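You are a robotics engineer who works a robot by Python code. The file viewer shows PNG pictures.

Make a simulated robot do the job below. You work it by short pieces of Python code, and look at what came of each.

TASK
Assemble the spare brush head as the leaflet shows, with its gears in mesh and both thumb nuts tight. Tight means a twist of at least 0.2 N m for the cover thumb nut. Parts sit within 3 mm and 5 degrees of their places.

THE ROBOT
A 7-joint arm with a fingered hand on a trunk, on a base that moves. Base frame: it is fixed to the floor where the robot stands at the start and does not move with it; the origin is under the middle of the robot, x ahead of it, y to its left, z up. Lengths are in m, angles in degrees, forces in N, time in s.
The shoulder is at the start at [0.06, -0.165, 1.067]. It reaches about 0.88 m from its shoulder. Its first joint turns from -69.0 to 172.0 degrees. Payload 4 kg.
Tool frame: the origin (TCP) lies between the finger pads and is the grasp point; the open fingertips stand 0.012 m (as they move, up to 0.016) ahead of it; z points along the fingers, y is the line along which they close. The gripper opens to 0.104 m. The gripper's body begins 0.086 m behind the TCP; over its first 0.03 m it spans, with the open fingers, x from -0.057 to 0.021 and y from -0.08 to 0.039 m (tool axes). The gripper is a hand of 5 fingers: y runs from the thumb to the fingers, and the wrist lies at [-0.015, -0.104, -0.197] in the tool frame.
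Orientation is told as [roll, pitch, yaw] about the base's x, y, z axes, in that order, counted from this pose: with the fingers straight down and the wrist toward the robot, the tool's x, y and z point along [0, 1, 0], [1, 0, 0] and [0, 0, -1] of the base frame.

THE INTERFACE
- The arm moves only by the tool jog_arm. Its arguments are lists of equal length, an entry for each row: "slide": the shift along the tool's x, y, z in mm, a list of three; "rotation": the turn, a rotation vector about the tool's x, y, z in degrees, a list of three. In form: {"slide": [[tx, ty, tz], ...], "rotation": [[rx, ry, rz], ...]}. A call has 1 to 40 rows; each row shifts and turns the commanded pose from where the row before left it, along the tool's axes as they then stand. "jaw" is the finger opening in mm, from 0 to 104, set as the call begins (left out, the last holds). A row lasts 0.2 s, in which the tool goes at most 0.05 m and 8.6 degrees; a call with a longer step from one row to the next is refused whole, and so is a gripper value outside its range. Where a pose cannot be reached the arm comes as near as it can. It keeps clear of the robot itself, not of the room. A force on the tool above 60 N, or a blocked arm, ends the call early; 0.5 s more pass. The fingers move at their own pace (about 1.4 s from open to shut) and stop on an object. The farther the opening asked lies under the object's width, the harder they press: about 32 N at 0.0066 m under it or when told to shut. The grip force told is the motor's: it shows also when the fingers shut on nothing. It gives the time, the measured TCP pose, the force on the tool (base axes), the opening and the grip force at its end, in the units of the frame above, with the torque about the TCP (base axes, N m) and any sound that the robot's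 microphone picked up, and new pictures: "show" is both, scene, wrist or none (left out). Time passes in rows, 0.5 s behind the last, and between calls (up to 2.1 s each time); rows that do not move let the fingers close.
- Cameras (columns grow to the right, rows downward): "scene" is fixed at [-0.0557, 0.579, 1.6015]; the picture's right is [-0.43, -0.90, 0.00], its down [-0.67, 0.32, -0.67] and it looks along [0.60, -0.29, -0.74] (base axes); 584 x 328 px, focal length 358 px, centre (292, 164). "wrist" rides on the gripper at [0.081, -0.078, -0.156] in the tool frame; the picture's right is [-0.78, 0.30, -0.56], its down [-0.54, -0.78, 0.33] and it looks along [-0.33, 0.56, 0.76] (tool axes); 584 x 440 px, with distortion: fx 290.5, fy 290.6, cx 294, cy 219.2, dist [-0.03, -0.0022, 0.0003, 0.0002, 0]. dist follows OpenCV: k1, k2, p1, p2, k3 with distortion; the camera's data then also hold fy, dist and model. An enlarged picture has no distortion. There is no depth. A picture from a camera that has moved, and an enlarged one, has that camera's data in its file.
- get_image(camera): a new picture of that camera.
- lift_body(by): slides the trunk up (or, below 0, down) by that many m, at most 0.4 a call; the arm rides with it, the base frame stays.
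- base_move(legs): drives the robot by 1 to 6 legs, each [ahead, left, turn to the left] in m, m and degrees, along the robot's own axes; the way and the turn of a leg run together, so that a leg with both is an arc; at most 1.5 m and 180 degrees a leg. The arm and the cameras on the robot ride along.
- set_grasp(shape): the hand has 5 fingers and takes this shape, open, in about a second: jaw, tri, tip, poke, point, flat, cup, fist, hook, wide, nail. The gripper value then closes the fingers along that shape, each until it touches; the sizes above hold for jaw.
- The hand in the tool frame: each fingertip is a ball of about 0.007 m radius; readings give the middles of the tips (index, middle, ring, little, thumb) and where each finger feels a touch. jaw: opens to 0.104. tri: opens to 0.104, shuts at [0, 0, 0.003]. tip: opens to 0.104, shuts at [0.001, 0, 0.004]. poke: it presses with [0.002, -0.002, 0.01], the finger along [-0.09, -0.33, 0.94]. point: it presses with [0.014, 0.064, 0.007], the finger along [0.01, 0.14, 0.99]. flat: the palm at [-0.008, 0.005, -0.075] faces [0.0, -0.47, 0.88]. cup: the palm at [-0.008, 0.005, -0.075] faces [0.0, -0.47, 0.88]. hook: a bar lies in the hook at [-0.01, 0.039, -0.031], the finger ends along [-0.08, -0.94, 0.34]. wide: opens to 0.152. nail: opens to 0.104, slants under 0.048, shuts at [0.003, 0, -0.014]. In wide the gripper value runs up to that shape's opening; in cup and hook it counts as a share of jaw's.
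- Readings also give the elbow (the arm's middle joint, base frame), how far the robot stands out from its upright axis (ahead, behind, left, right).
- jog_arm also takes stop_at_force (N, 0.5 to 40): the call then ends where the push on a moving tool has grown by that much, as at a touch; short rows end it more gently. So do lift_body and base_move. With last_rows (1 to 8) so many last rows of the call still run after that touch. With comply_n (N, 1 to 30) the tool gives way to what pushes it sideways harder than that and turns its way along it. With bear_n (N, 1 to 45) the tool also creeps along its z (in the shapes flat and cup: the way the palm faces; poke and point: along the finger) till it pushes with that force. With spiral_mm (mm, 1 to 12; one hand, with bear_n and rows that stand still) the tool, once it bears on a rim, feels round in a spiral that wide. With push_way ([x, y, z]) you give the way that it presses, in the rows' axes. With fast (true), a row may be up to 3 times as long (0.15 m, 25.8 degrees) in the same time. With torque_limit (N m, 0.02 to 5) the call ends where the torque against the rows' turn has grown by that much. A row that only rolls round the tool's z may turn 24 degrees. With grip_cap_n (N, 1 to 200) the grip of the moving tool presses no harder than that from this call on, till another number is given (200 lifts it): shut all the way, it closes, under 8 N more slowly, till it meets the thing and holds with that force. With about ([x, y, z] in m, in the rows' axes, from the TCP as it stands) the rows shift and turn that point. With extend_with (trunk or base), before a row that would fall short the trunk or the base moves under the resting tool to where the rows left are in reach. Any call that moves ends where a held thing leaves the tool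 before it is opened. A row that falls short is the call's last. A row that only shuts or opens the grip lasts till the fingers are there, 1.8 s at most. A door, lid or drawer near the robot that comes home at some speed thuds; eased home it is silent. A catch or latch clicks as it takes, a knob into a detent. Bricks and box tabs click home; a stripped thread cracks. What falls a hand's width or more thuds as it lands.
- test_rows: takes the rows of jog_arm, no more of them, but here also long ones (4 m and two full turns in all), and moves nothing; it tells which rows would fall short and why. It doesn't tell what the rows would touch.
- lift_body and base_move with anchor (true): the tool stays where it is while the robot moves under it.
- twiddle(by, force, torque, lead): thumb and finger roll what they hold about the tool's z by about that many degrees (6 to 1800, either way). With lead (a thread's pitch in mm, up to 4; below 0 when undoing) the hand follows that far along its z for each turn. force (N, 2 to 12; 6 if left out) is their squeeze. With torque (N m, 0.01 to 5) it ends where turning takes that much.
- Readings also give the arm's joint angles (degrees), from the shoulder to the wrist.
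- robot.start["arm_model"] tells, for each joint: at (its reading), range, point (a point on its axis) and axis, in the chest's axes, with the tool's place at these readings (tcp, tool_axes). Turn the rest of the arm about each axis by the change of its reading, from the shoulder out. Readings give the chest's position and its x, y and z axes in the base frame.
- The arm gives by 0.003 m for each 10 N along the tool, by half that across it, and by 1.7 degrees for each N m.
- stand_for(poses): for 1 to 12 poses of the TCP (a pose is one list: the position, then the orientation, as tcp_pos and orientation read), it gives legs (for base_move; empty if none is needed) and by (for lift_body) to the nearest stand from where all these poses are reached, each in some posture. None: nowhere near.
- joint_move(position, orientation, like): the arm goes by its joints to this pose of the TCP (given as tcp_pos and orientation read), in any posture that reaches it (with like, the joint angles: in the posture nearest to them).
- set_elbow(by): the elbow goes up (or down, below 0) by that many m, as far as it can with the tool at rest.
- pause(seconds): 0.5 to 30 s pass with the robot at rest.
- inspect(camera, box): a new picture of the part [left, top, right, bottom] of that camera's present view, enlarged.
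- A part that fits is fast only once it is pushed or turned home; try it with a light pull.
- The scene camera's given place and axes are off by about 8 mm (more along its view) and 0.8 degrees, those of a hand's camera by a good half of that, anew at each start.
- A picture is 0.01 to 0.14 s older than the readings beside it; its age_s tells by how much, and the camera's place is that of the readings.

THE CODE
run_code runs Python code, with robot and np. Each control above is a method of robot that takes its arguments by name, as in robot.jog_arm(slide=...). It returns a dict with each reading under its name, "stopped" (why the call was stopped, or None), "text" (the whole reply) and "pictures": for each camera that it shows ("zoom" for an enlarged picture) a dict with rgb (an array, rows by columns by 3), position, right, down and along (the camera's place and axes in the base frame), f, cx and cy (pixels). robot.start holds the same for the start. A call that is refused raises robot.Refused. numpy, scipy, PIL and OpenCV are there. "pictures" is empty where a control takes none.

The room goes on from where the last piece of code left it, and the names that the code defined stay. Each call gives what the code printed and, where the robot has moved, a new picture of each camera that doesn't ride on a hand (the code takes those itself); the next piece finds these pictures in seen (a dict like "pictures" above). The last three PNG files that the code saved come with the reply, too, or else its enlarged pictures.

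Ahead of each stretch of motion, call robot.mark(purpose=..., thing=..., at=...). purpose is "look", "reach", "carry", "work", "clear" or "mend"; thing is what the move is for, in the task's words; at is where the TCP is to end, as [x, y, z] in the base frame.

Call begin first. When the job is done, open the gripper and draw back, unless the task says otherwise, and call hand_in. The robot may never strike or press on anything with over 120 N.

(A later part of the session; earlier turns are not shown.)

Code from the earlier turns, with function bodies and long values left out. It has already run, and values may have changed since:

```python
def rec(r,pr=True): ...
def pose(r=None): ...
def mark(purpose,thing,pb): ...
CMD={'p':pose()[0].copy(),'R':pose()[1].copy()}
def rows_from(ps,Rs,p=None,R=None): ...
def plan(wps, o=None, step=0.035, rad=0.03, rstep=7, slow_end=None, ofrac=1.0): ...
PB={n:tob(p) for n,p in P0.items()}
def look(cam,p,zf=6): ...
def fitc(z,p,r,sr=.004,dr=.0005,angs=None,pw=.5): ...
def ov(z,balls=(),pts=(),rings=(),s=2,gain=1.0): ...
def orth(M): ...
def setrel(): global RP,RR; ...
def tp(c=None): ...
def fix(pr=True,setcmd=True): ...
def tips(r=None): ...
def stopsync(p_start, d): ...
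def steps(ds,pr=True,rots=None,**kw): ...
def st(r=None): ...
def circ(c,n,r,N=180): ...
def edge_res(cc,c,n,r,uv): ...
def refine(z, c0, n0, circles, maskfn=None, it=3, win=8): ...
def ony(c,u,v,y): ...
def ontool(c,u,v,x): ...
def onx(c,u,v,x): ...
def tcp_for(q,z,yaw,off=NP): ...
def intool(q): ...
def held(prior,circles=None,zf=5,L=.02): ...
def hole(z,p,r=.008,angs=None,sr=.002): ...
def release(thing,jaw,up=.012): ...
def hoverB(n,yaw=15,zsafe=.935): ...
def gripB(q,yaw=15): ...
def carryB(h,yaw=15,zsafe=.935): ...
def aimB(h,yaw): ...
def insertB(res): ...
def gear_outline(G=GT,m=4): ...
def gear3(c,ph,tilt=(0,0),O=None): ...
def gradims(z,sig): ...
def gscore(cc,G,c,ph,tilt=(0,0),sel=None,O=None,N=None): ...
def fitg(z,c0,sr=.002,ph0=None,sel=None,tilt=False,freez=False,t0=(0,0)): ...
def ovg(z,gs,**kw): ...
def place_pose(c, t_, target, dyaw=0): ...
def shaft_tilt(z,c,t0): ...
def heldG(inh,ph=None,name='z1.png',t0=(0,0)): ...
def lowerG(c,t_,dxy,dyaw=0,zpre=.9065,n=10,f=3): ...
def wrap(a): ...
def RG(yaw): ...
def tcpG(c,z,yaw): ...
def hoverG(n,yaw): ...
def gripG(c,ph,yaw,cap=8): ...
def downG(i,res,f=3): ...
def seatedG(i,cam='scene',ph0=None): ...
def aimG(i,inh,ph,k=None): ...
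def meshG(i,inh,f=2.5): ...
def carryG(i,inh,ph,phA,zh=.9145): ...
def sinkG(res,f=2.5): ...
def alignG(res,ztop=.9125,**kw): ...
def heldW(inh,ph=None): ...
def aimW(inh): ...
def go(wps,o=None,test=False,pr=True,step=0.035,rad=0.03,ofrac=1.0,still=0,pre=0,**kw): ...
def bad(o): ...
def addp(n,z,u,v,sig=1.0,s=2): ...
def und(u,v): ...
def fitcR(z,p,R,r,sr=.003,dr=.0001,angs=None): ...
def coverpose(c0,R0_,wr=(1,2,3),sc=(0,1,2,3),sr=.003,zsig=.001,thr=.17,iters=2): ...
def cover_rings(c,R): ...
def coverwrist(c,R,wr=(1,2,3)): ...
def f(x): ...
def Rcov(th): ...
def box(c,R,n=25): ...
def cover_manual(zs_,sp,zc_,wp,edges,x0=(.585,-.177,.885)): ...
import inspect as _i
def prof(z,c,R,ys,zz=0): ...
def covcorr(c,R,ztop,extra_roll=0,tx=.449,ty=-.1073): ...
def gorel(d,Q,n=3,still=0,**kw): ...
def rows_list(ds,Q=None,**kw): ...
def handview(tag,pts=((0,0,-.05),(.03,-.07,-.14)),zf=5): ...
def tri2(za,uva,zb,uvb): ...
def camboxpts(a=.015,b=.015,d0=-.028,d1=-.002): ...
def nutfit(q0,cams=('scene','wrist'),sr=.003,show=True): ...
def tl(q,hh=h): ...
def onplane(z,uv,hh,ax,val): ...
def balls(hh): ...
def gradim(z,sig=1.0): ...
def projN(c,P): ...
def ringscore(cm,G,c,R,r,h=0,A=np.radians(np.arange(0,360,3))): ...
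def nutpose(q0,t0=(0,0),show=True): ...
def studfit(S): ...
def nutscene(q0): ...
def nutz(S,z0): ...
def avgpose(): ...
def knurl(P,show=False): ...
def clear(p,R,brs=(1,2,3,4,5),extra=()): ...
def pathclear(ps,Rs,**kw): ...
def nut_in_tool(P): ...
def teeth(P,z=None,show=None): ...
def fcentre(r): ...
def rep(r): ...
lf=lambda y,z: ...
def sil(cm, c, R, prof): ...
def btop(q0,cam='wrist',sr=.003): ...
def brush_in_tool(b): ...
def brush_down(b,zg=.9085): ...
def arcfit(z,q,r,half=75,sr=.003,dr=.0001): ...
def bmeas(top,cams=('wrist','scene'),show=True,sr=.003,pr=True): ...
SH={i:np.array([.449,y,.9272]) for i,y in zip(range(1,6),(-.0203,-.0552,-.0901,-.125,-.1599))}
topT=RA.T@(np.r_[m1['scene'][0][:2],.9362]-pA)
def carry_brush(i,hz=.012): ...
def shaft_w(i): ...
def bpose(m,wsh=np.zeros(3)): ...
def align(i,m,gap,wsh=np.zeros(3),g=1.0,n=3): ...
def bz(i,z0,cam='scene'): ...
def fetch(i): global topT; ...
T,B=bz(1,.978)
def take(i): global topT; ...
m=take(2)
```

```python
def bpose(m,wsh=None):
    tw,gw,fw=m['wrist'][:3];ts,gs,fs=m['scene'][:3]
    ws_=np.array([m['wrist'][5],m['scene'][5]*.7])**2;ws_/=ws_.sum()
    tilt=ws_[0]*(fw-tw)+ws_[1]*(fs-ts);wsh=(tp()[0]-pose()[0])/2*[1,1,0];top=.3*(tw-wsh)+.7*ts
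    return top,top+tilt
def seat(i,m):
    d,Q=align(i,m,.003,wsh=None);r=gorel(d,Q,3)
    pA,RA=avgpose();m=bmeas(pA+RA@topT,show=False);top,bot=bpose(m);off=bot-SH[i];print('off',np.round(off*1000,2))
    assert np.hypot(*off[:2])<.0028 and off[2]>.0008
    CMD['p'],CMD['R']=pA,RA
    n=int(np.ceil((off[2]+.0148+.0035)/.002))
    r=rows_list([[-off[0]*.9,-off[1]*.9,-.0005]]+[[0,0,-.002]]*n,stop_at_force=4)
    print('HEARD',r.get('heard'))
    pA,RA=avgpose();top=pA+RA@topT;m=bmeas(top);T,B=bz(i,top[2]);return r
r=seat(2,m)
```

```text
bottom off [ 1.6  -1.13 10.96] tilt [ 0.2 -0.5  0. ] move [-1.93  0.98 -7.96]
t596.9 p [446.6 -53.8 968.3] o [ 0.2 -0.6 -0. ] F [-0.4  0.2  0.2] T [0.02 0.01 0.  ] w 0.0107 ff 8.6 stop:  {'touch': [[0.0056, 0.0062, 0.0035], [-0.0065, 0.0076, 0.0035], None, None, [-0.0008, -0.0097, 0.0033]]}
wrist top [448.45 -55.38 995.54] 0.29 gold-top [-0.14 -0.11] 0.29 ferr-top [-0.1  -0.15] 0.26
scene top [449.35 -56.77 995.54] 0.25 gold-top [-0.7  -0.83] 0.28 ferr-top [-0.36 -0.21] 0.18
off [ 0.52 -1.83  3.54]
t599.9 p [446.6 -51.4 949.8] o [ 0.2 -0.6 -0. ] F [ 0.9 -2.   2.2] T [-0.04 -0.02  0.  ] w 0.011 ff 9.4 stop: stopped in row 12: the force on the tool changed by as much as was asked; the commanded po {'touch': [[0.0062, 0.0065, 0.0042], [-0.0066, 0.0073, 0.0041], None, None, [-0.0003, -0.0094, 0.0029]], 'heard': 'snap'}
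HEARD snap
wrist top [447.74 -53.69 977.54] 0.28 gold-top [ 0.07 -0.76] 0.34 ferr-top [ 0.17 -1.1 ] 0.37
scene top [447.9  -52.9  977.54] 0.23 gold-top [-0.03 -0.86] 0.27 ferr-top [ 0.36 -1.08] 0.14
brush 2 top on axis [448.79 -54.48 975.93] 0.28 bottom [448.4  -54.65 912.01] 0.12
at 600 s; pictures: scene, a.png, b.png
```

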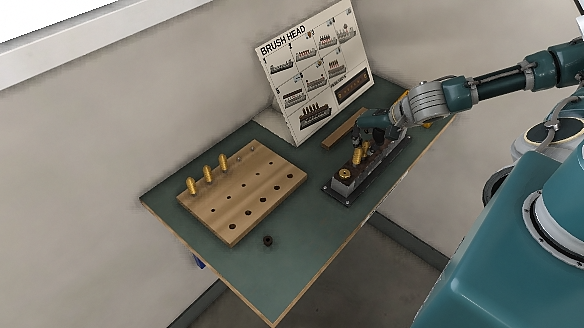

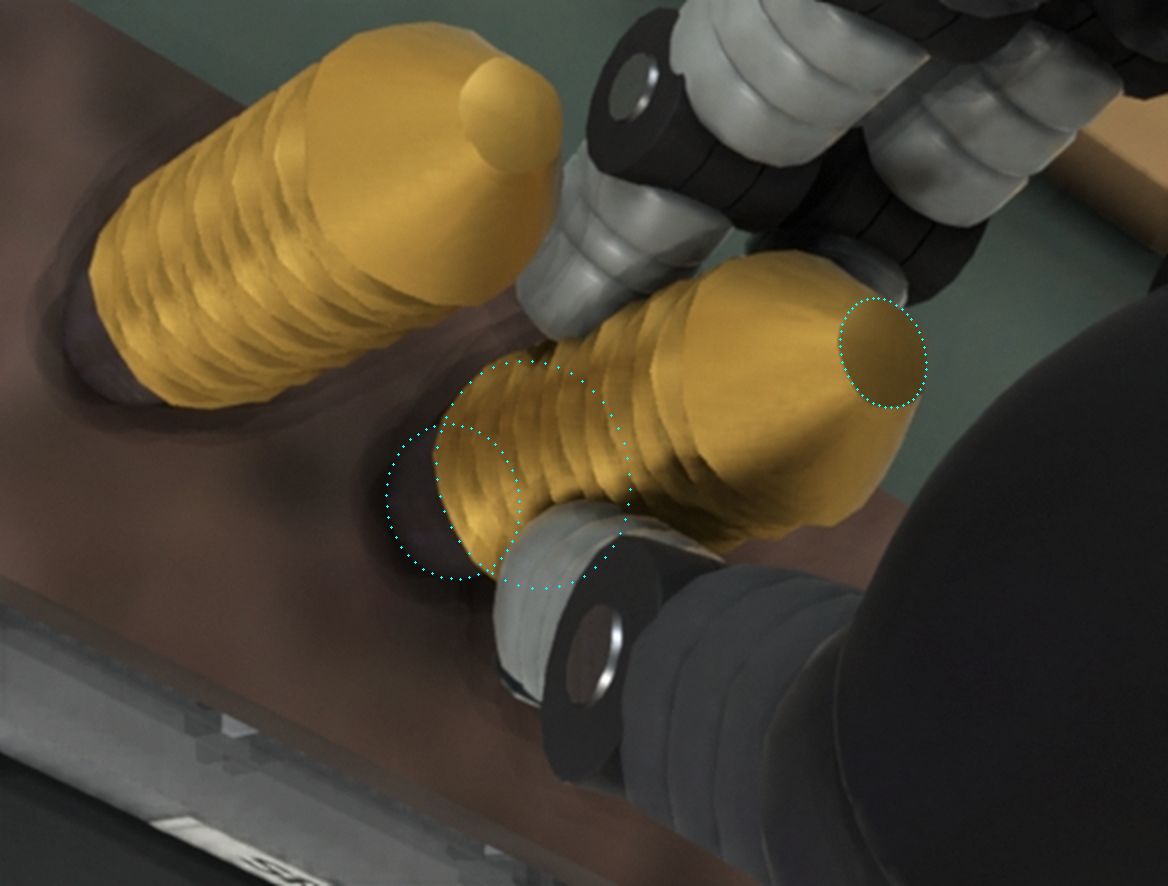

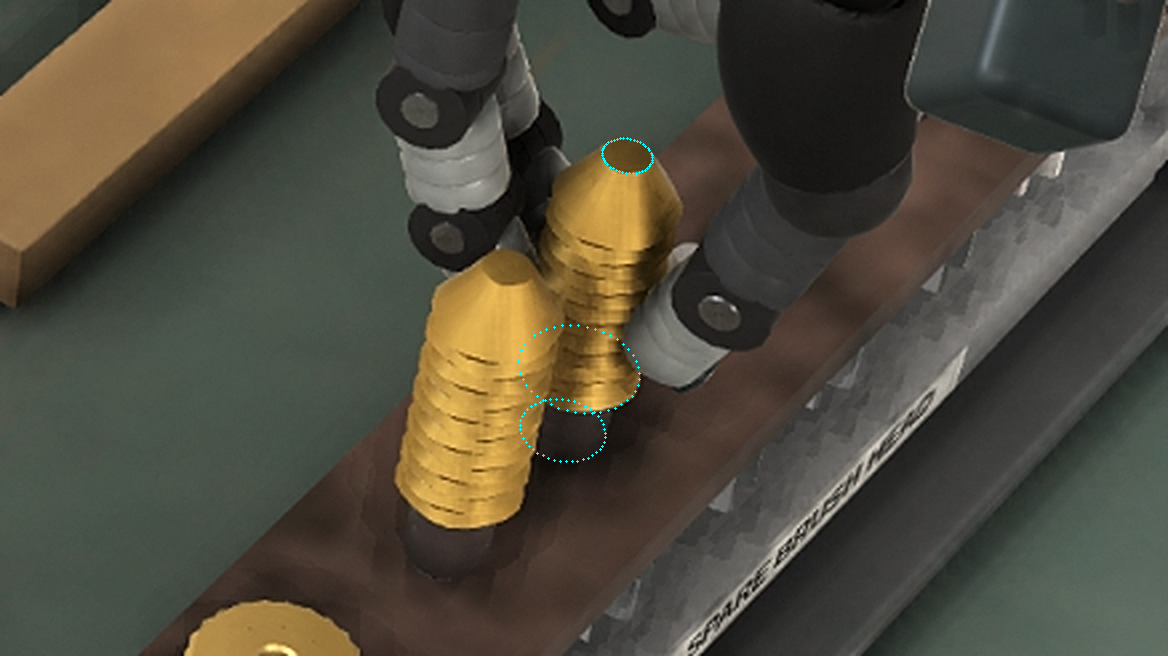

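```python
e=fetch(3)
for j in(1,2):bz(j,.977)
for i in range(3,6):
    z=look('scene',SH[i],6);q,r_,s_=fitc(z,SH[i],.0028,sr=.0015,dr=.0003);print(i,np.round(q*1000,2),round(r_*1000,2),round(s_,2))
    if s_>.2:SH[i]=q
assert abs(e[0]+.2)<1.8 and abs(e[1]+.3)<1.8
m=take(3);print(tp()[0],pose()[0])
```

```text
17 {'wall': (61.6, 'mPIP', 16), 'tray': (72.0, 'tn', 16), 'leaf': (128.7, 'mDIP', 7), 'brush': (6.6, 'mt', 0)}
t601.6 p [446.6 -51.  949.5] o [ 0.2 -0.6 -0. ] F [ 0.7 -0.2 -0.3] T [-0.   -0.01 -0.03] w 0.0314 ff 0.1 stop:  {'mean force': [-0.25, -0.59, 0.41]}
t605.4 p [716.5 199.8 956. ] o [0.  0.1 0. ] F [ 0.4  0.9 -1.1] T [ 0.   -0.02 -0.02] w 0.0314 ff 0.1 stop:  {}
hover [-1.35 -2.11 20.26] 0.22
t607.0 p [715.  197.5 908.2] o [-0.1  0.1 -0. ] F [ 0.6  0.5 -0.5] T [-0.05  0.02 -0.03] w 0.0314 ff 0.1 stop:  {}
down [  0.83   0.15 -27.66] 0.31 [714.2 197.4 908.5]
brush 1 top on axis [448.31 -20.04 977.55] 0.22 bottom [448.71 -19.85 912.04] 0.12
brush 2 top on axis [448.36 -54.66 977.75] 0.2 bottom [448.76 -54.49 912.28] 0.13
3 [448.54 -88.85 927.2 ] 2.93 0.27
4 [ 448.9  -124.49  927.2 ] 2.86 0.24
5 [ 448.91 -159.66  927.2 ] 2.75 0.3
t608.3 p [716.  196.4 909.6] o [0. 0. 0.] F [-0.9 -0.1  0.8] T [-0.02 -0.    0.04] w 0.0077 ff 5.3 stop:  {'mean force': [-0.23, -0.11, 0.13], 'touch': [[0.006, 0.0079, 0.0044], [-0.0038, 0.0069, 0.0031], None, None, [0.0003, -0.0096, 0.004]]}
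wrist top [715.88 197.74 936.2 ] 0.31 gold-top [-0.63  0.67] 0.24 ferr-top [-0.66  0.14] 0.27
scene top [715.12 196.87 936.2 ] 0.21 gold-top [-0.44  0.66] 0.23 ferr-top [-0.83  0.51] 0.2
[-0.0004 -0.0006 -0.0263]
17 {'wall': (61.7, 'mPIP', 0), 'tray': (35.1, 'in', 0), 'leaf': (96.7, 'mDIP', 8), 'brush': (19.8, 'it', 16)} [[0.0, 0.0, 10.3], [-0.1, -0.1, 26.9], [-8.1, -6.8, 45.6]]
t612.2 p [447.1 -88.7 976.3] o [-0.1  0.  -0.1] F [ 0.2 -0.1  0. ] T [-0.01 -0.01  0.02] w 0.0095 ff 9.2 stop:  {'touch': [[0.0059, 0.0087, 0.0036], [-0.0055, 0.0065, 0.0057], None, None, [0.0, -0.0088, 0.0034]]}
wrist top [ 451.21  -89.45 1003.45] 0.3 gold-top [-2.37 -0.81] 0.28 ferr-top [-3.06 -1.24] 0.28
scene top [ 451.17  -89.58 1003.45] 0.26 gold-top [-1.83 -1.13] 0.29 ferr-top [-2.52 -1.31] 0.25
[ 0.4482 -0.0897  0.9779] [ 0.4471 -0.0887  0.9763]
at 612 s; pictures: scene, a.png, b.png
```

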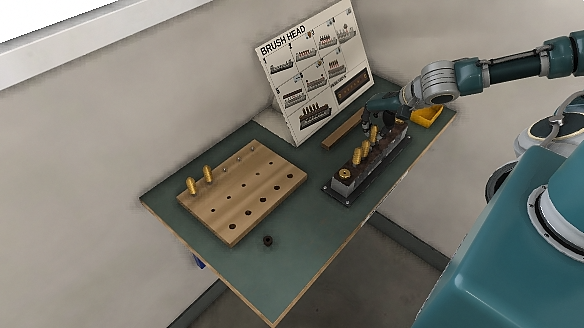

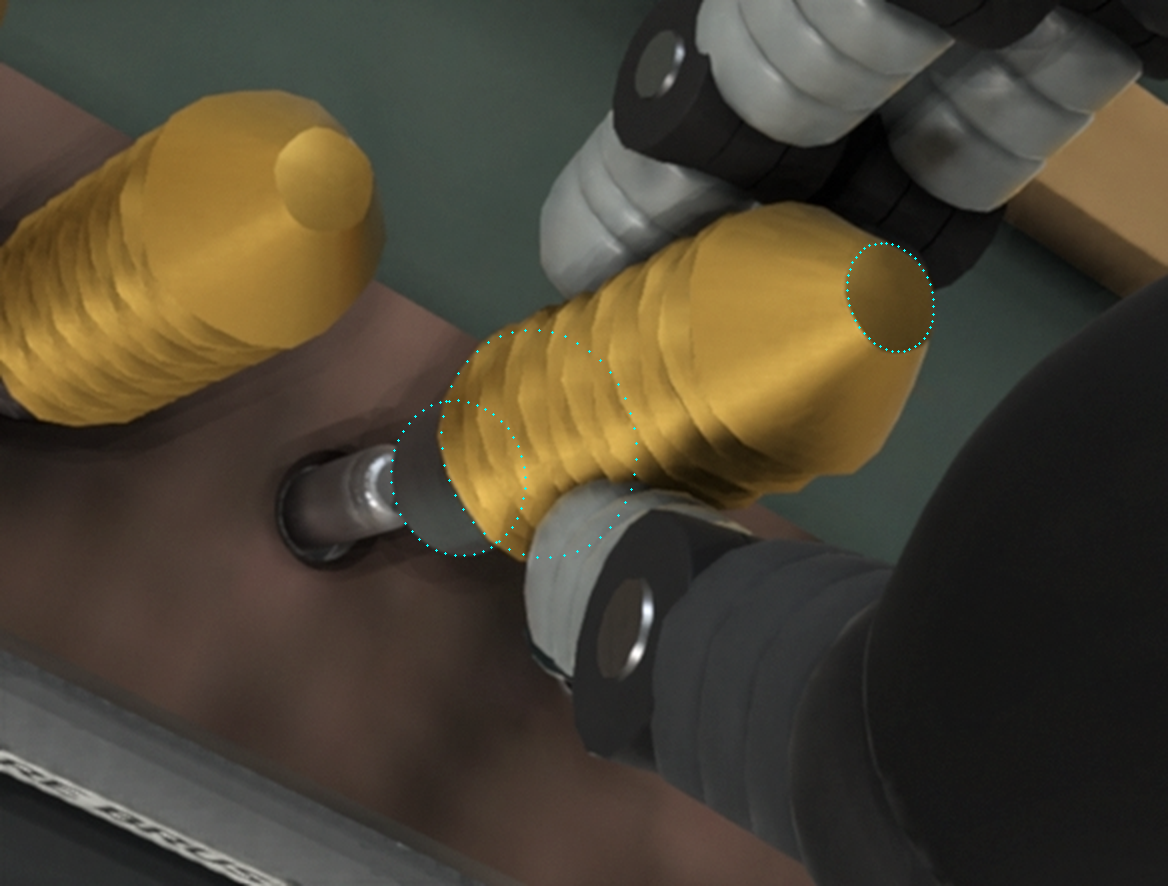

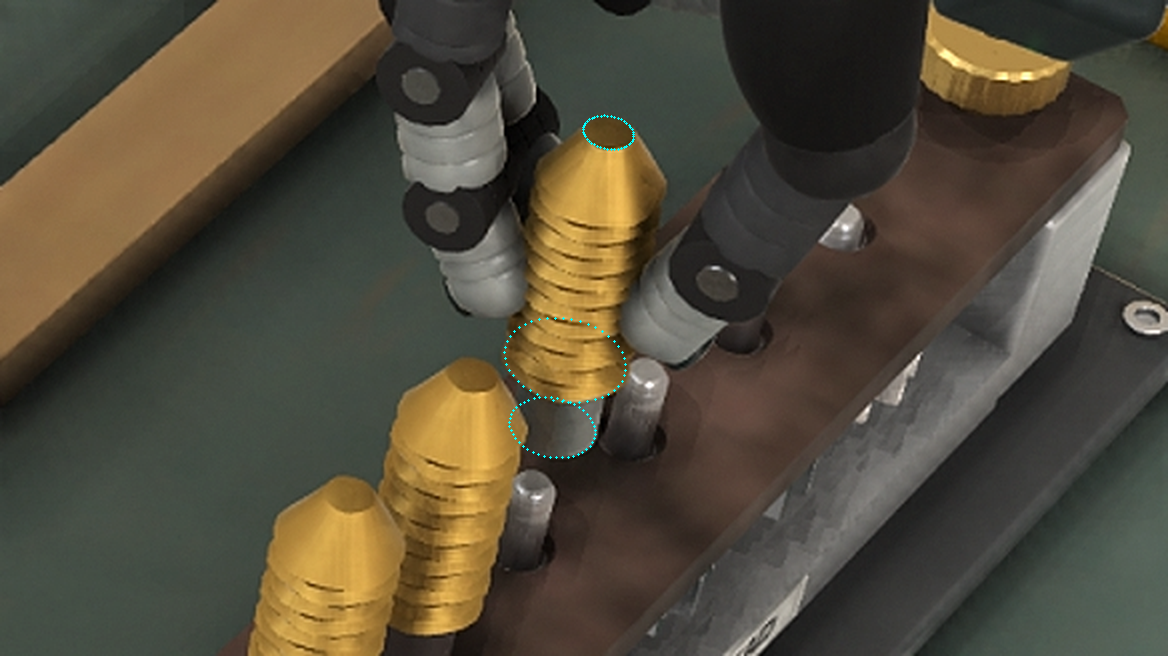

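```python
r=seat(3,m)
```

```text
bottom off [-0.44 -1.81 11.45] tilt [ 1.1 -2.6  0. ] move [-1.28  1.07 -8.48]
t613.2 p [447.4 -87.8 968.1] o [ 1.3 -2.5 -0.1] F [ 0.  -0.2 -0.2] T [-0.01 -0.01 -0.04] w 0.009 ff 9.3 stop:  {'touch': [[0.0072, 0.0085, 0.0033], [-0.0044, 0.0077, 0.0045], None, None, [0.0005, -0.0094, 0.003]]}
wrist top [449.99 -88.31 995.13] 0.31 gold-top [-0.39  0.27] 0.27 ferr-top [-0.31  0.27] 0.2
scene top [448.68 -87.48 995.13] 0.28 gold-top [-0.32 -0.7 ] 0.2 ferr-top [-0.03 -0.51] 0.16
off [0.18 1.21 3.13]
t616.2 p [446.1 -88.5 950.6] o [ 1.3 -2.5 -0.2] F [ 0.8 -2.3  2. ] T [-0.02 -0.03 -0.05] w 0.0087 ff 8.7 stop: stopped in row 12: the force on the tool changed by as much as was asked; the commanded po {'touch': [[0.0069, 0.0084, 0.0036], [-0.0054, 0.007, 0.0062], None, None, [0.0005, -0.0078, 0.0022]], 'heard': 'snap'}
HEARD snap
wrist top [448.95 -89.79 976.91] 0.3 gold-top [ 0.16 -0.28] 0.32 ferr-top [ 0.39 -0.51] 0.32
scene top [447.77 -88.69 976.91] 0.24 gold-top [ 0.46 -0.59] 0.24 ferr-top [ 0.69 -0.82] 0.06
brush 3 top on axis [447.97 -89.09 976.6 ] 0.23 bottom [450.29 -88.1  909.58] 0.07
at 616 s; pictures: scene, a.png, b.png
```

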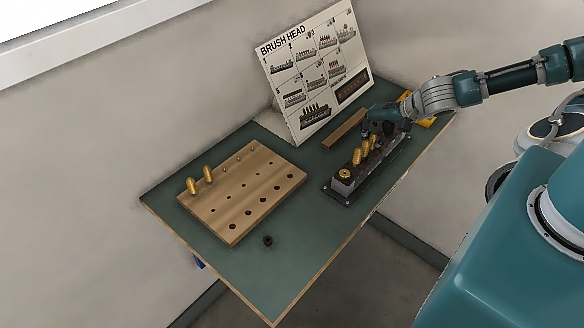

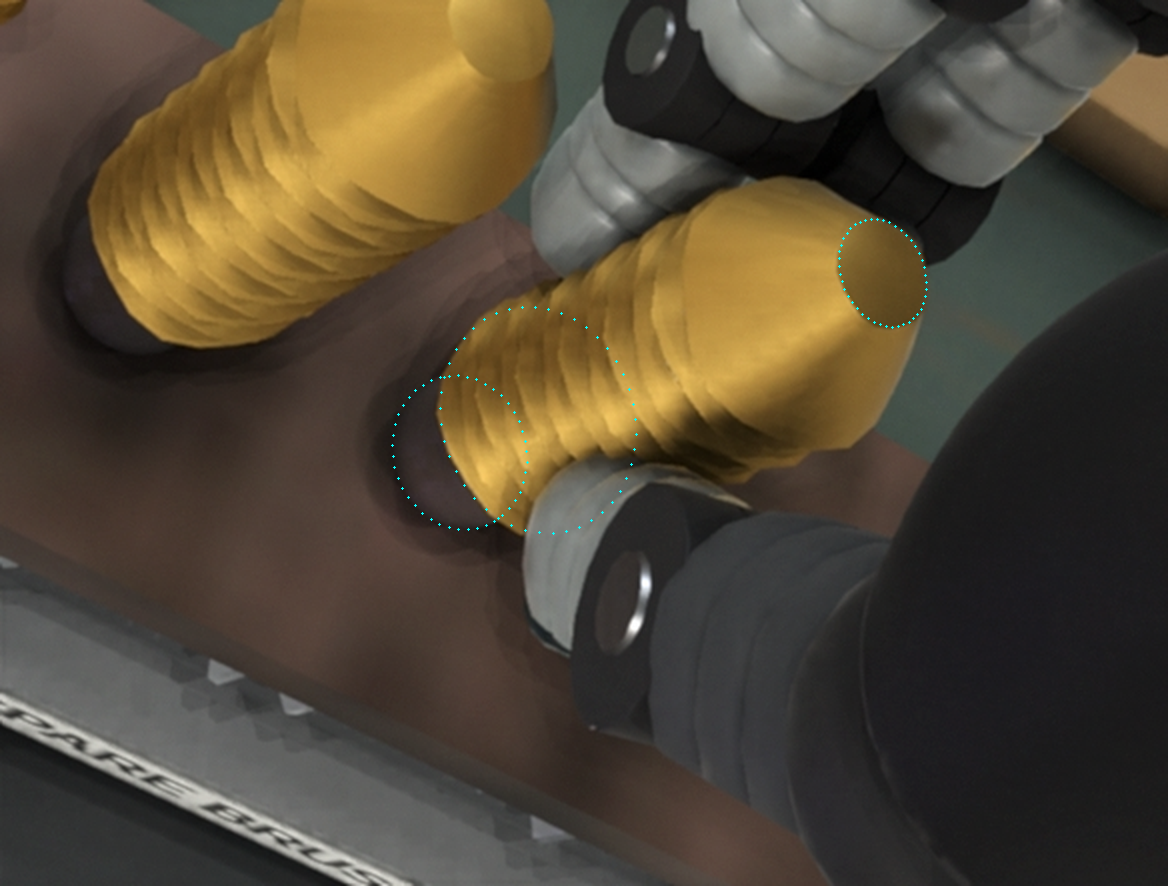

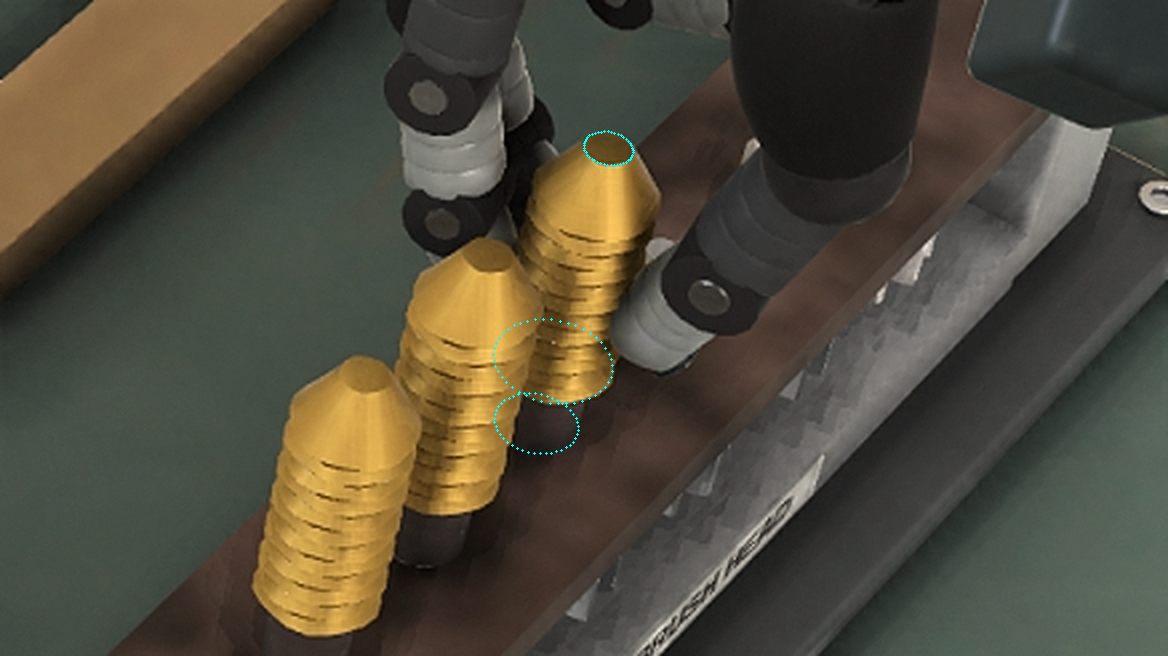

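```python
e=fetch(4)
for j in(1,2,3):bz(j,.977)
for i in range(4,6):
    z=look('scene',SH[i],6);q,r_,s_=fitc(z,SH[i],.0028,sr=.0015,dr=.0003);print(i,np.round(q*1000,2),round(r_*1000,2),round(s_,2))
    if s_>.2:SH[i]=q
assert abs(e[0]+.2)<1.8 and abs(e[1]+.3)<1.8
m=take(4);print(tp()[0],pose()[0])
```

```text
20 {'wall': (61.6, 'mPIP', 19), 'tray': (72.0, 'tn', 19), 'leaf': (129.6, 'mDIP', 8), 'brush': (7.3, 'it', 0)}
t617.9 p [445.8 -88.  950.4] o [ 1.3 -2.5 -0. ] F [ 0.2 -0.5 -0.3] T [0.01 0.02 0.01] w 0.0334 ff 0.0 stop:  {'mean force': [0.47, -0.6, 0.39]}
t622.6 p [713.8 250.8 956.1] o [0.1 0.1 0.3] F [-0.7  0.9  0.7] T [-0.01  0.    0.02] w 0.0334 ff 0.1 stop:  {}
hover [-1.23  1.29 19.84] 0.22
t624.2 p [717.5 249.6 909.3] o [0.1 0.  0.2] F [ 0.8 -0.8 -0.2] T [-0.   -0.03  0.01] w 0.0334 ff 0.1 stop:  {}
down [  0.18  -2.07 -27.5 ] 0.31 [717.1 249.7 908.7]
brush 1 top on axis [448.31 -20.04 977.53] 0.21 bottom [448.16 -20.11 912.7 ] 0.12
brush 2 top on axis [448.39 -54.65 977.76] 0.17 bottom [448.24 -54.72 912.92] 0.13
brush 3 top on axis [450.07 -88.2  978.99] 0.02 bottom [445.56 -90.09 914.25] 0.09
4 [ 447.12 -122.93  927.2 ] 3.08 0.19
5 [ 448.64 -159.84  927.2 ] 2.68 0.02
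t625.7 p [717.4 249.6 909.5] o [0.1 0.  0.2] F [-0.1  0.  -0.8] T [ 0.01 -0.01 -0.02] w 0.0123 ff 4.4 stop:  {'mean force': [0.08, 0.13, 0.16], 'touch': [[0.0056, 0.0101, 0.0041], [-0.0039, 0.0089, 0.0031], None, None, [0.0003, -0.0071, 0.0041]]}
wrist top [712.95 246.06 936.2 ] 0.12 gold-top [-2.47 -3.18] 0.1 ferr-top [-3.95 -3.29] 0.03
scene top [717.87 247.15 936.2 ] 0.11 gold-top [0.67 2.02] 0.18 ferr-top [-0.92  2.09] 0.1
[-0.0024  0.0009 -0.0273]
20 {'wall': (60.5, 'mPIP', 0), 'tray': (33.6, 'tn', 0), 'leaf': (100.9, 'mDIP', 10), 'brush': (20.6, 'it', 19)} [[0.0, 0.0, 9.8], [-0.1, -0.1, 25.1], [-5.9, -4.8, 43.2]]
t630.2 p [ 449.4 -124.   978.8] o [ 0.1 -0.1  0.2] F [-1.   0.3  0.3] T [-0.01 -0.03 -0.02] w 0.01 ff 6.3 stop:  {'touch': [[0.0062, 0.0099, 0.0045], [-0.0054, 0.0091, 0.0032], None, None, [0.0, -0.0072, 0.0034]]}
wrist top [ 452.39 -129.85 1006.22] 0.1 gold-top [2.54 2.92] 0.08 ferr-top [4.36 3.27] 0.29
scene top [ 454.99 -122.96 1006.22] 0.24 gold-top [-2.89 -0.27] 0.17 ferr-top [-4.63 -0.13] 0.09
[ 0.4502 -0.1234  0.9791] [ 0.4494 -0.124   0.9788]
at 630 s; pictures: scene, a.png, b.png
```

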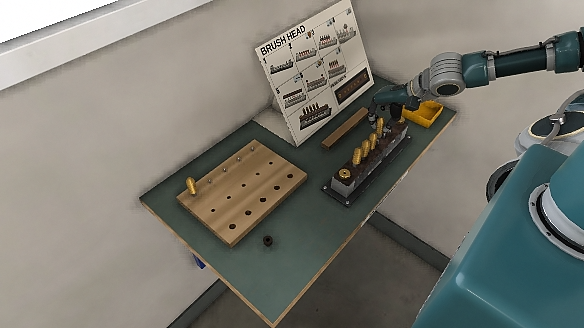

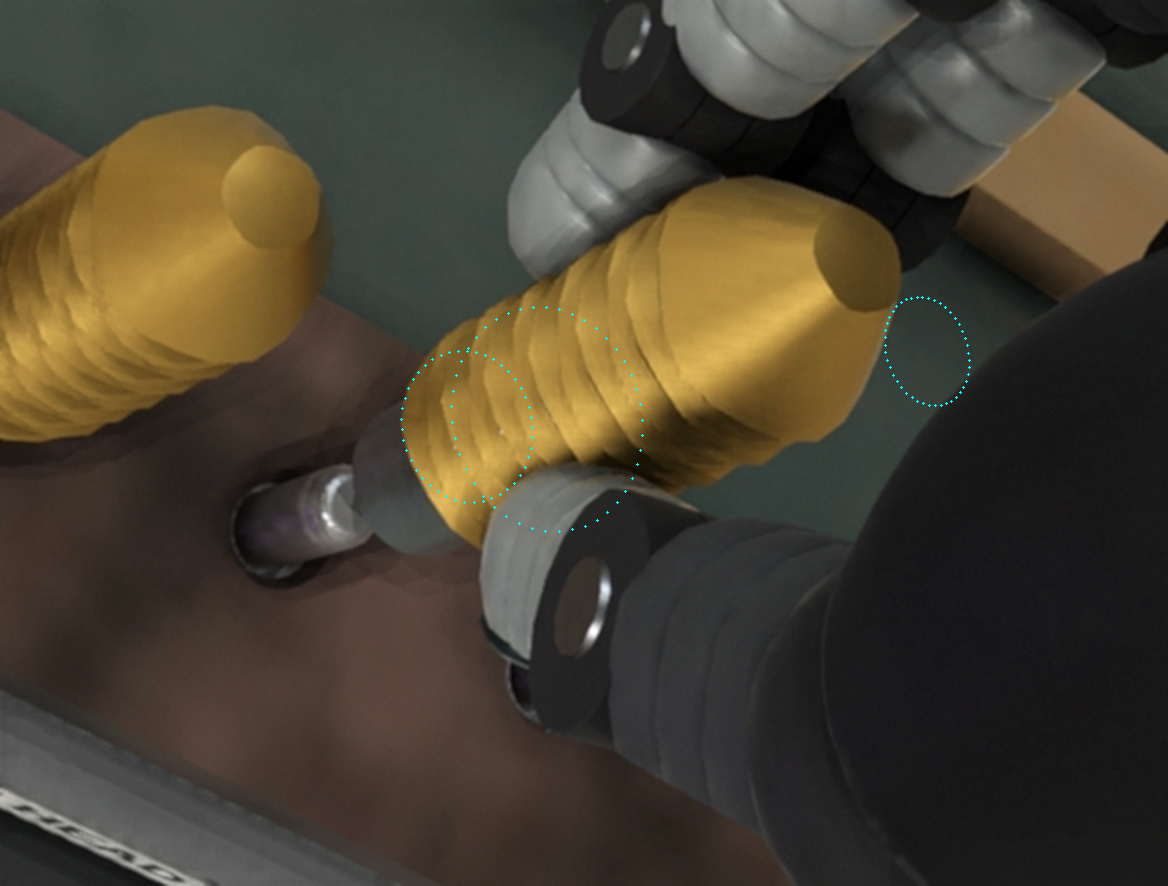

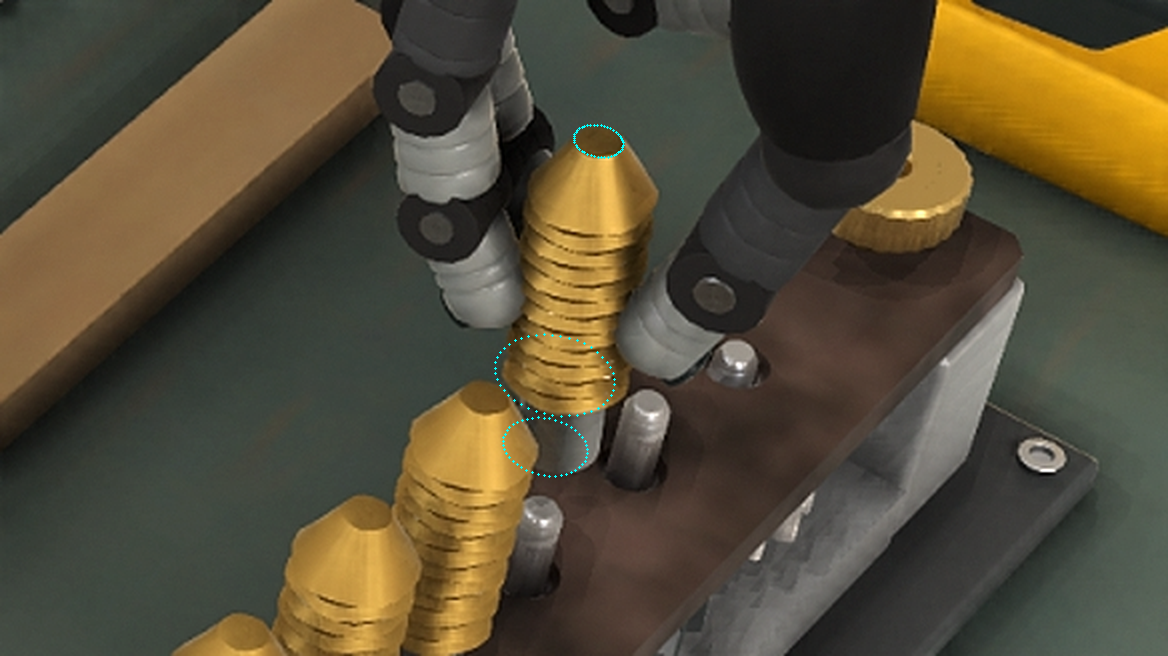

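```python
def bmeas(top,cams=('wrist','scene'),show=True,sr=.004,pr=True,sg=.007):
    out={};ims=[];tl_=None
    for cam in cams:
        zt=look(cam,top,6 if cam=='scene' else 5);t,_,s1=fitc(zt,top,.0039,sr=sr,dr=.0001)
        z=look(cam,top-[0,0,.055],6 if cam=='scene' else 5)
        g,_,s2=arcfit(z,t-[0,0,.0495]+(0 if tl_ is None else tl_),.0098,sr=sg if tl_ is None else .002)
        tl_=(g-t)*[1,1,0];f,_,s3=arcfit(z,g-[0,0,.0153]+tl_*.31,.007,half=65,sr=.0012)
        out[cam]=(t,g,f,s1,s2,s3)
        if pr:print(cam,'top',np.round(t*1000,2),round(s1,2),'gold-top',np.round((g-t)[:2]*1000,2),round(s2,2),'ferr-top',np.round((f-t)[:2]*1000,2),round(s3,2))
        if show:
            zz=look(cam,top-[0,0,.04],4 if cam=='wrist' else 8);ov(zz,rings=[(t,.0039),(g,.0098),(f,.007)],gain=1.2).save('a.png' if cam=='wrist' else 'b.png')
    return out
pA,RA=avgpose();m=bmeas(np.array([.455,-.123,1.0062]));top,bot=bpose(m);topT=RA.T@(top-pA);print(topT,(bot-SH[4])*1000,SH[4])
z=look('scene',SH[4],6);print(fitc(z,SH[4],.0028,sr=.0015,dr=.0003));z=look('scene',SH[5],6);print(fitc(z,SH[5],.0028,sr=.0015,dr=.0003));bz(3,.977)
```

```text
wrist top [ 455.71 -122.26 1006.2 ] 0.32 gold-top [-3.96 -1.18] 0.25 ferr-top [-5.42 -1.74] 0.23
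scene top [ 455.01 -122.89 1006.2 ] 0.24 gold-top [-4.13 -1.48] 0.23 ferr-top [-5.63 -2.11] 0.21
[ 0.0009  0.0053 -0.0273] [ 0.7154 -0.1355 14.2   ] [ 0.4489 -0.1245  0.9272]
(array([ 0.4489, -0.1247,  0.9272]), np.float64(0.0026164666719227874), np.float64(0.23376015878160403))
(array([ 0.4489, -0.1595,  0.9272]), np.float64(0.0028415171107320147), np.float64(0.282214830288366))
brush 3 top on axis [448.47 -88.88 978.28] 0.28 bottom [446.06 -89.88 913.96] 0.1
at 630 s; pictures: a.png, b.png
```

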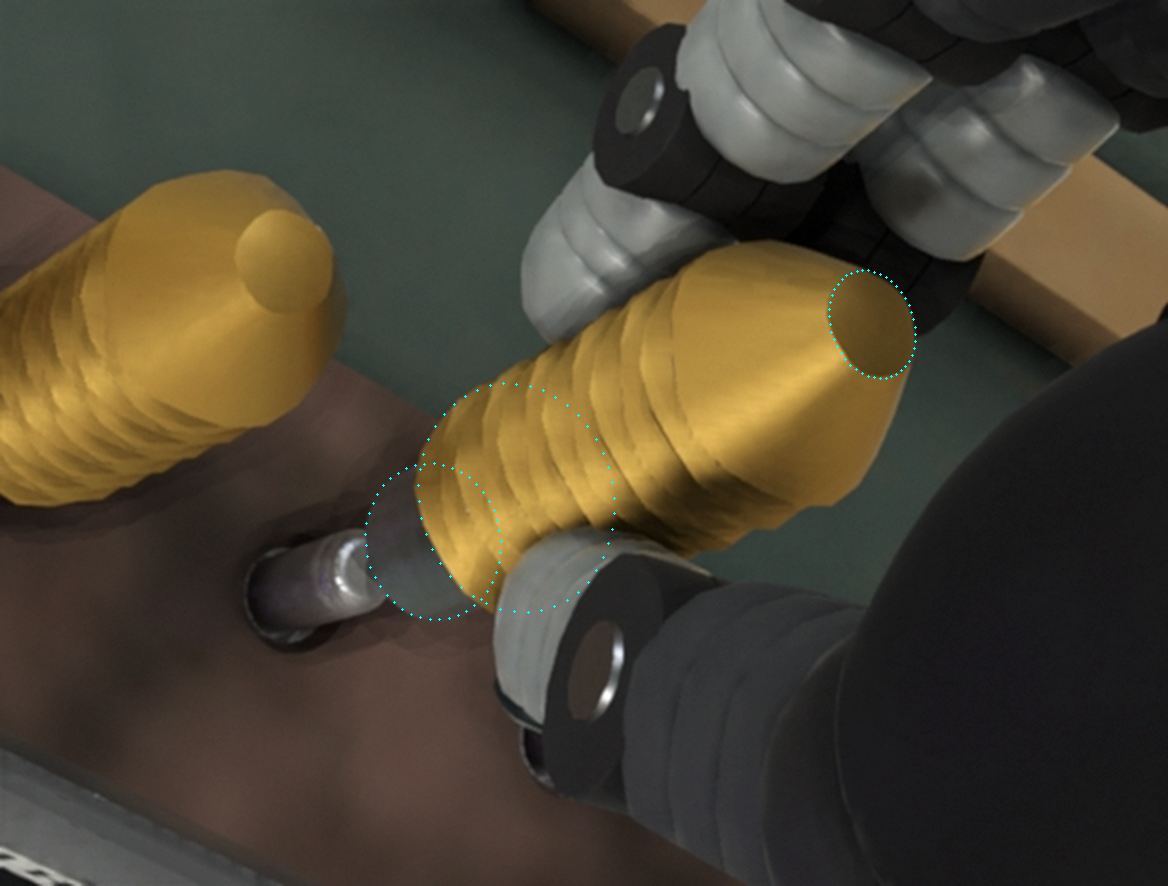

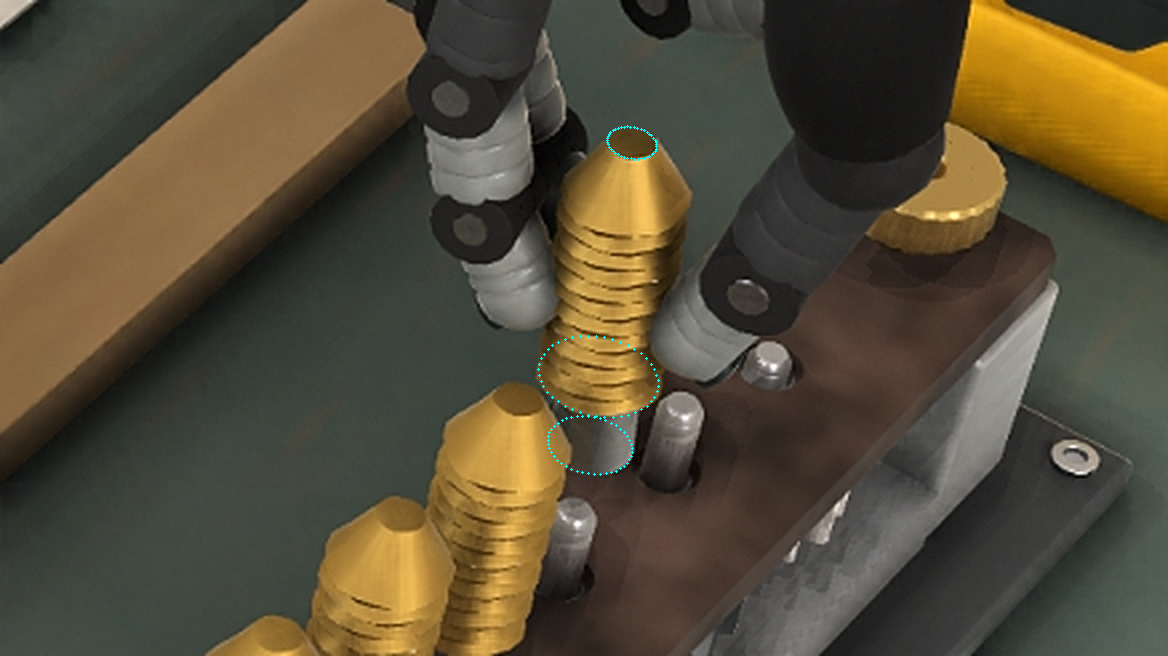

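```python
SH[4]=np.array([.4489,-.1246,.9272]);SH[5]=np.array([.4489,-.1596,.9272])
r=seat(4,m)
```

```text
bottom off [ 0.71 -0.02 14.2 ] tilt [ 1.6 -4.8  0. ] move [ -3.87  -1.04 -11.3 ]
t631.1 p [ 446.1 -123.6  967.9] o [ 1.7 -4.7 -0.2] F [-0.6  0.2 -0.7] T [-0.05  0.02 -0.04] w 0.0108 ff 6.8 stop:  {'touch': [[0.0069, 0.0099, 0.0035], [-0.0045, 0.0092, 0.0027], None, None, [0.0006, -0.0071, 0.0038]]}
wrist top [ 449.12 -122.83  995.23] 0.36 gold-top [-0.46  0.15] 0.25 ferr-top [-0.76  0.45] 0.26
scene top [ 448.96 -123.2   995.23] 0.28 gold-top [-0.75 -0.09] 0.22 ferr-top [-0.85  0.34] 0.14
off [-0.63  1.91  3.23]
t633.9 p [ 444.9 -126.9  949.2] o [ 1.5 -4.9 -0.2] F [ 0.1 -0.3  2.2] T [ 0.01  0.01 -0.01] w 0.0094 ff 9.2 stop: stopped in row 12: the force on the tool changed by as much as was asked; the commanded po {'touch': [[0.007, 0.0111, 0.0034], [-0.0054, 0.0087, 0.0038], None, None, [-0.0004, -0.007, 0.0044]], 'heard': 'snap'}
HEARD snap
wrist top [ 448.36 -125.01  977.  ] 0.36 gold-top [-0.08  0.48] 0.31 ferr-top [-0.12  0.58] 0.33
scene top [ 448.57 -125.76  977.  ] 0.24 gold-top [-0.06 -0.05] 0.24 ferr-top [-0.07  0.48] 0.1
brush 4 top on axis [ 448.18 -124.89  977.91] 0.25 bottom [ 447.76 -125.05  912.78] 0.1
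at 634 s; pictures: scene, a.png, b.png
```

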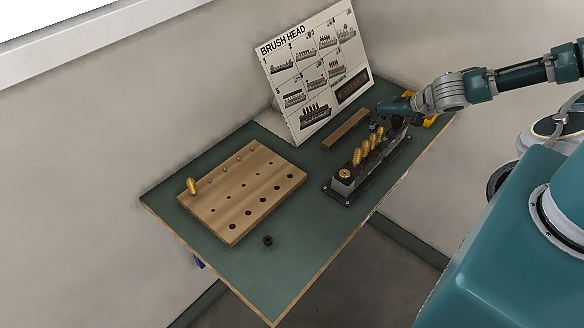

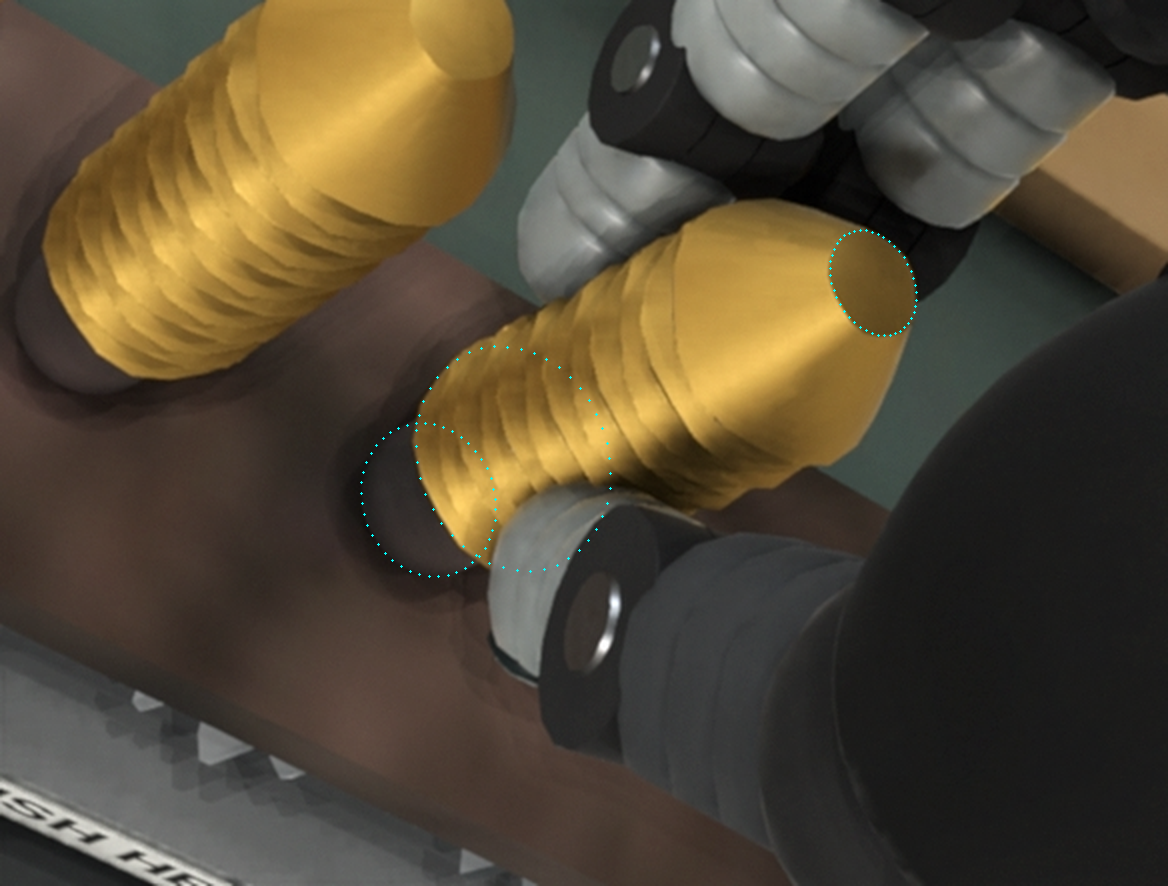

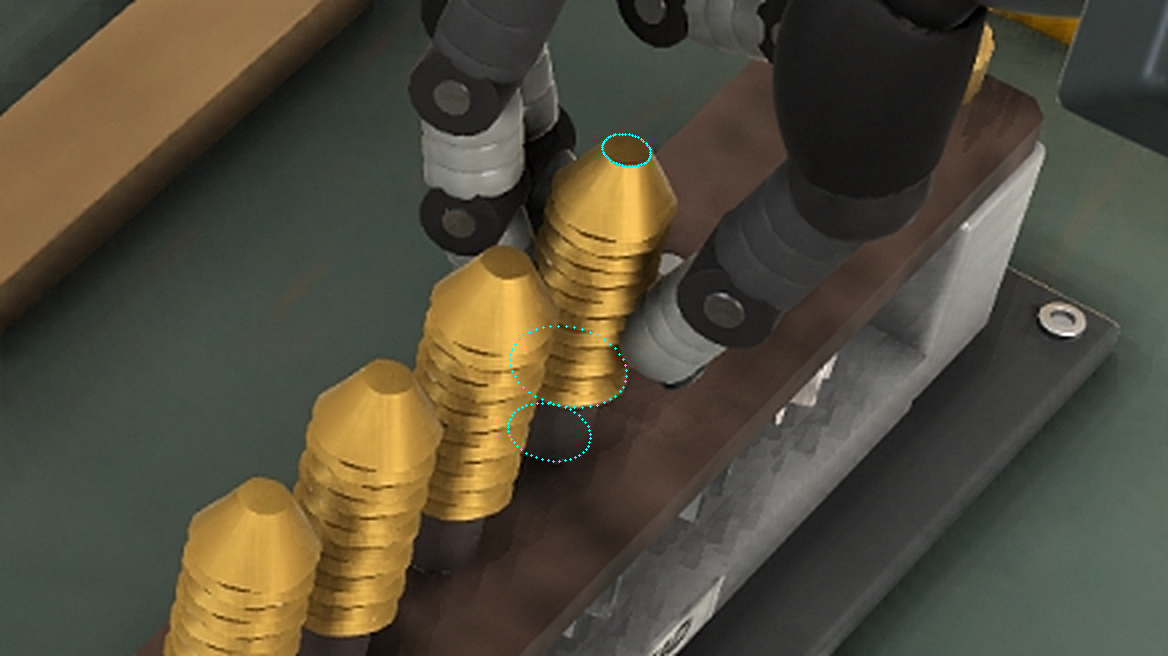

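```python
src=_i.getsource(fetch).replace("W=[pA+[0,0,.062]","W=[pA+[.004,0,.062]").replace("(e[1]+.6)","(e[1]-.4)").replace("[b[0]-.001,b[1],.985],[b[0]+.0005,b[1],.957]","[b[0]-.002,b[1],.985],[b[0]-.0005,b[1],.957]")
exec(src)
e=fetch(5)
ov(look('wrist',PB['br1']-[0,0,.03],3.5),gain=1.2).save('a.png')
if abs(e[0]+.2)<1.5 and abs(e[1]-.4)<1.5:
    m=take(5);print(tp()[0],pose()[0])
```

```text
23 {'wall': (62.6, 'mPIP', 22), 'tray': (72.0, 'tn', 22), 'leaf': (129.6, 'mDIP', 9), 'brush': (5.5, 'it', 0)}
t635.7 p [ 444.6 -126.8  948.7] o [ 1.5 -4.9 -0.2] F [ 0.1 -0.2 -0.3] T [0.02 0.01 0.  ] w 0.0346 ff 0.0 stop:  {'mean force': [-0.11, -0.17, 0.93]}
t640.8 p [713.4 302.9 956.5] o [-0.1  0.   0.3] F [ 0.2 -0.1  0.1] T [-0.    0.02  0.01] w 0.0346 ff 0.0 stop:  {}
hover [-0.45  0.21 20.22] 0.22
t642.3 p [713.9 302.8 907.8] o [-0.1  0.   0.3] F [-0.2  0.7 -0.4] T [-0.   -0.03 -0.02] w 0.0346 ff 0.0 stop:  {}
down [ -0.23  -0.49 -28.37] 0.32 [714.7 303.  907.8]
t643.9 p [714.1 302.8 908.1] o [-0.1  0.   0.3] F [ 0.4 -0.1  0.8] T [0.02 0.03 0.01] w 0.0111 ff 2.4 stop:  {'mean force': [0.1, -0.11, 0.18], 'touch': [[0.006, 0.0058, 0.0041], [-0.0059, 0.0069, 0.0038], None, None, [0.0005, -0.0113, 0.0033]]}
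wrist top [712.9  301.88 936.2 ] 0.3 gold-top [1.27 0.21] 0.24 ferr-top [ 2.27 -0.23] 0.24
scene top [718.55 304.95 936.2 ] 0.09 gold-top [-0.67 -0.32] 0.06 ferr-top [-2.22 -1.36] 0.09
[ 0.0021  0.0036 -0.028 ]
22 {'wall': (62.5, 'mPIP', 0), 'tray': (33.1, 'tn', 0), 'leaf': (103.8, 'mDIP', 12), 'brush': (19.7, 'it', 21)} [[0.0, 0.0, 10.0], [-0.1, -0.1, 25.2], [-5.8, -4.9, 43.3]]
t648.7 p [ 447.3 -160.5  979.1] o [-0.2  0.4 -0.1] F [-0.5 -0.2 -1.8] T [0.03 0.02 0.  ] w 0.0126 ff 6.0 stop:  {'touch': [[0.0061, 0.0058, 0.0039], [-0.0057, 0.0058, 0.0033], None, None, [-0.0001, -0.0096, 0.0032]]}
wrist top [ 447.27 -160.31 1007.38] 0.32 gold-top [-0.81  0.23] 0.3 ferr-top [-1.16  0.21] 0.35
scene top [ 446.94 -160.67 1007.38] 0.28 gold-top [-1.07 -0.17] 0.26 ferr-top [-1.31  0.26] 0.14
[ 0.4474 -0.1589  0.9796] [ 0.4473 -0.1605  0.9791]
at 649 s; pictures: scene, a.png, b.png
```

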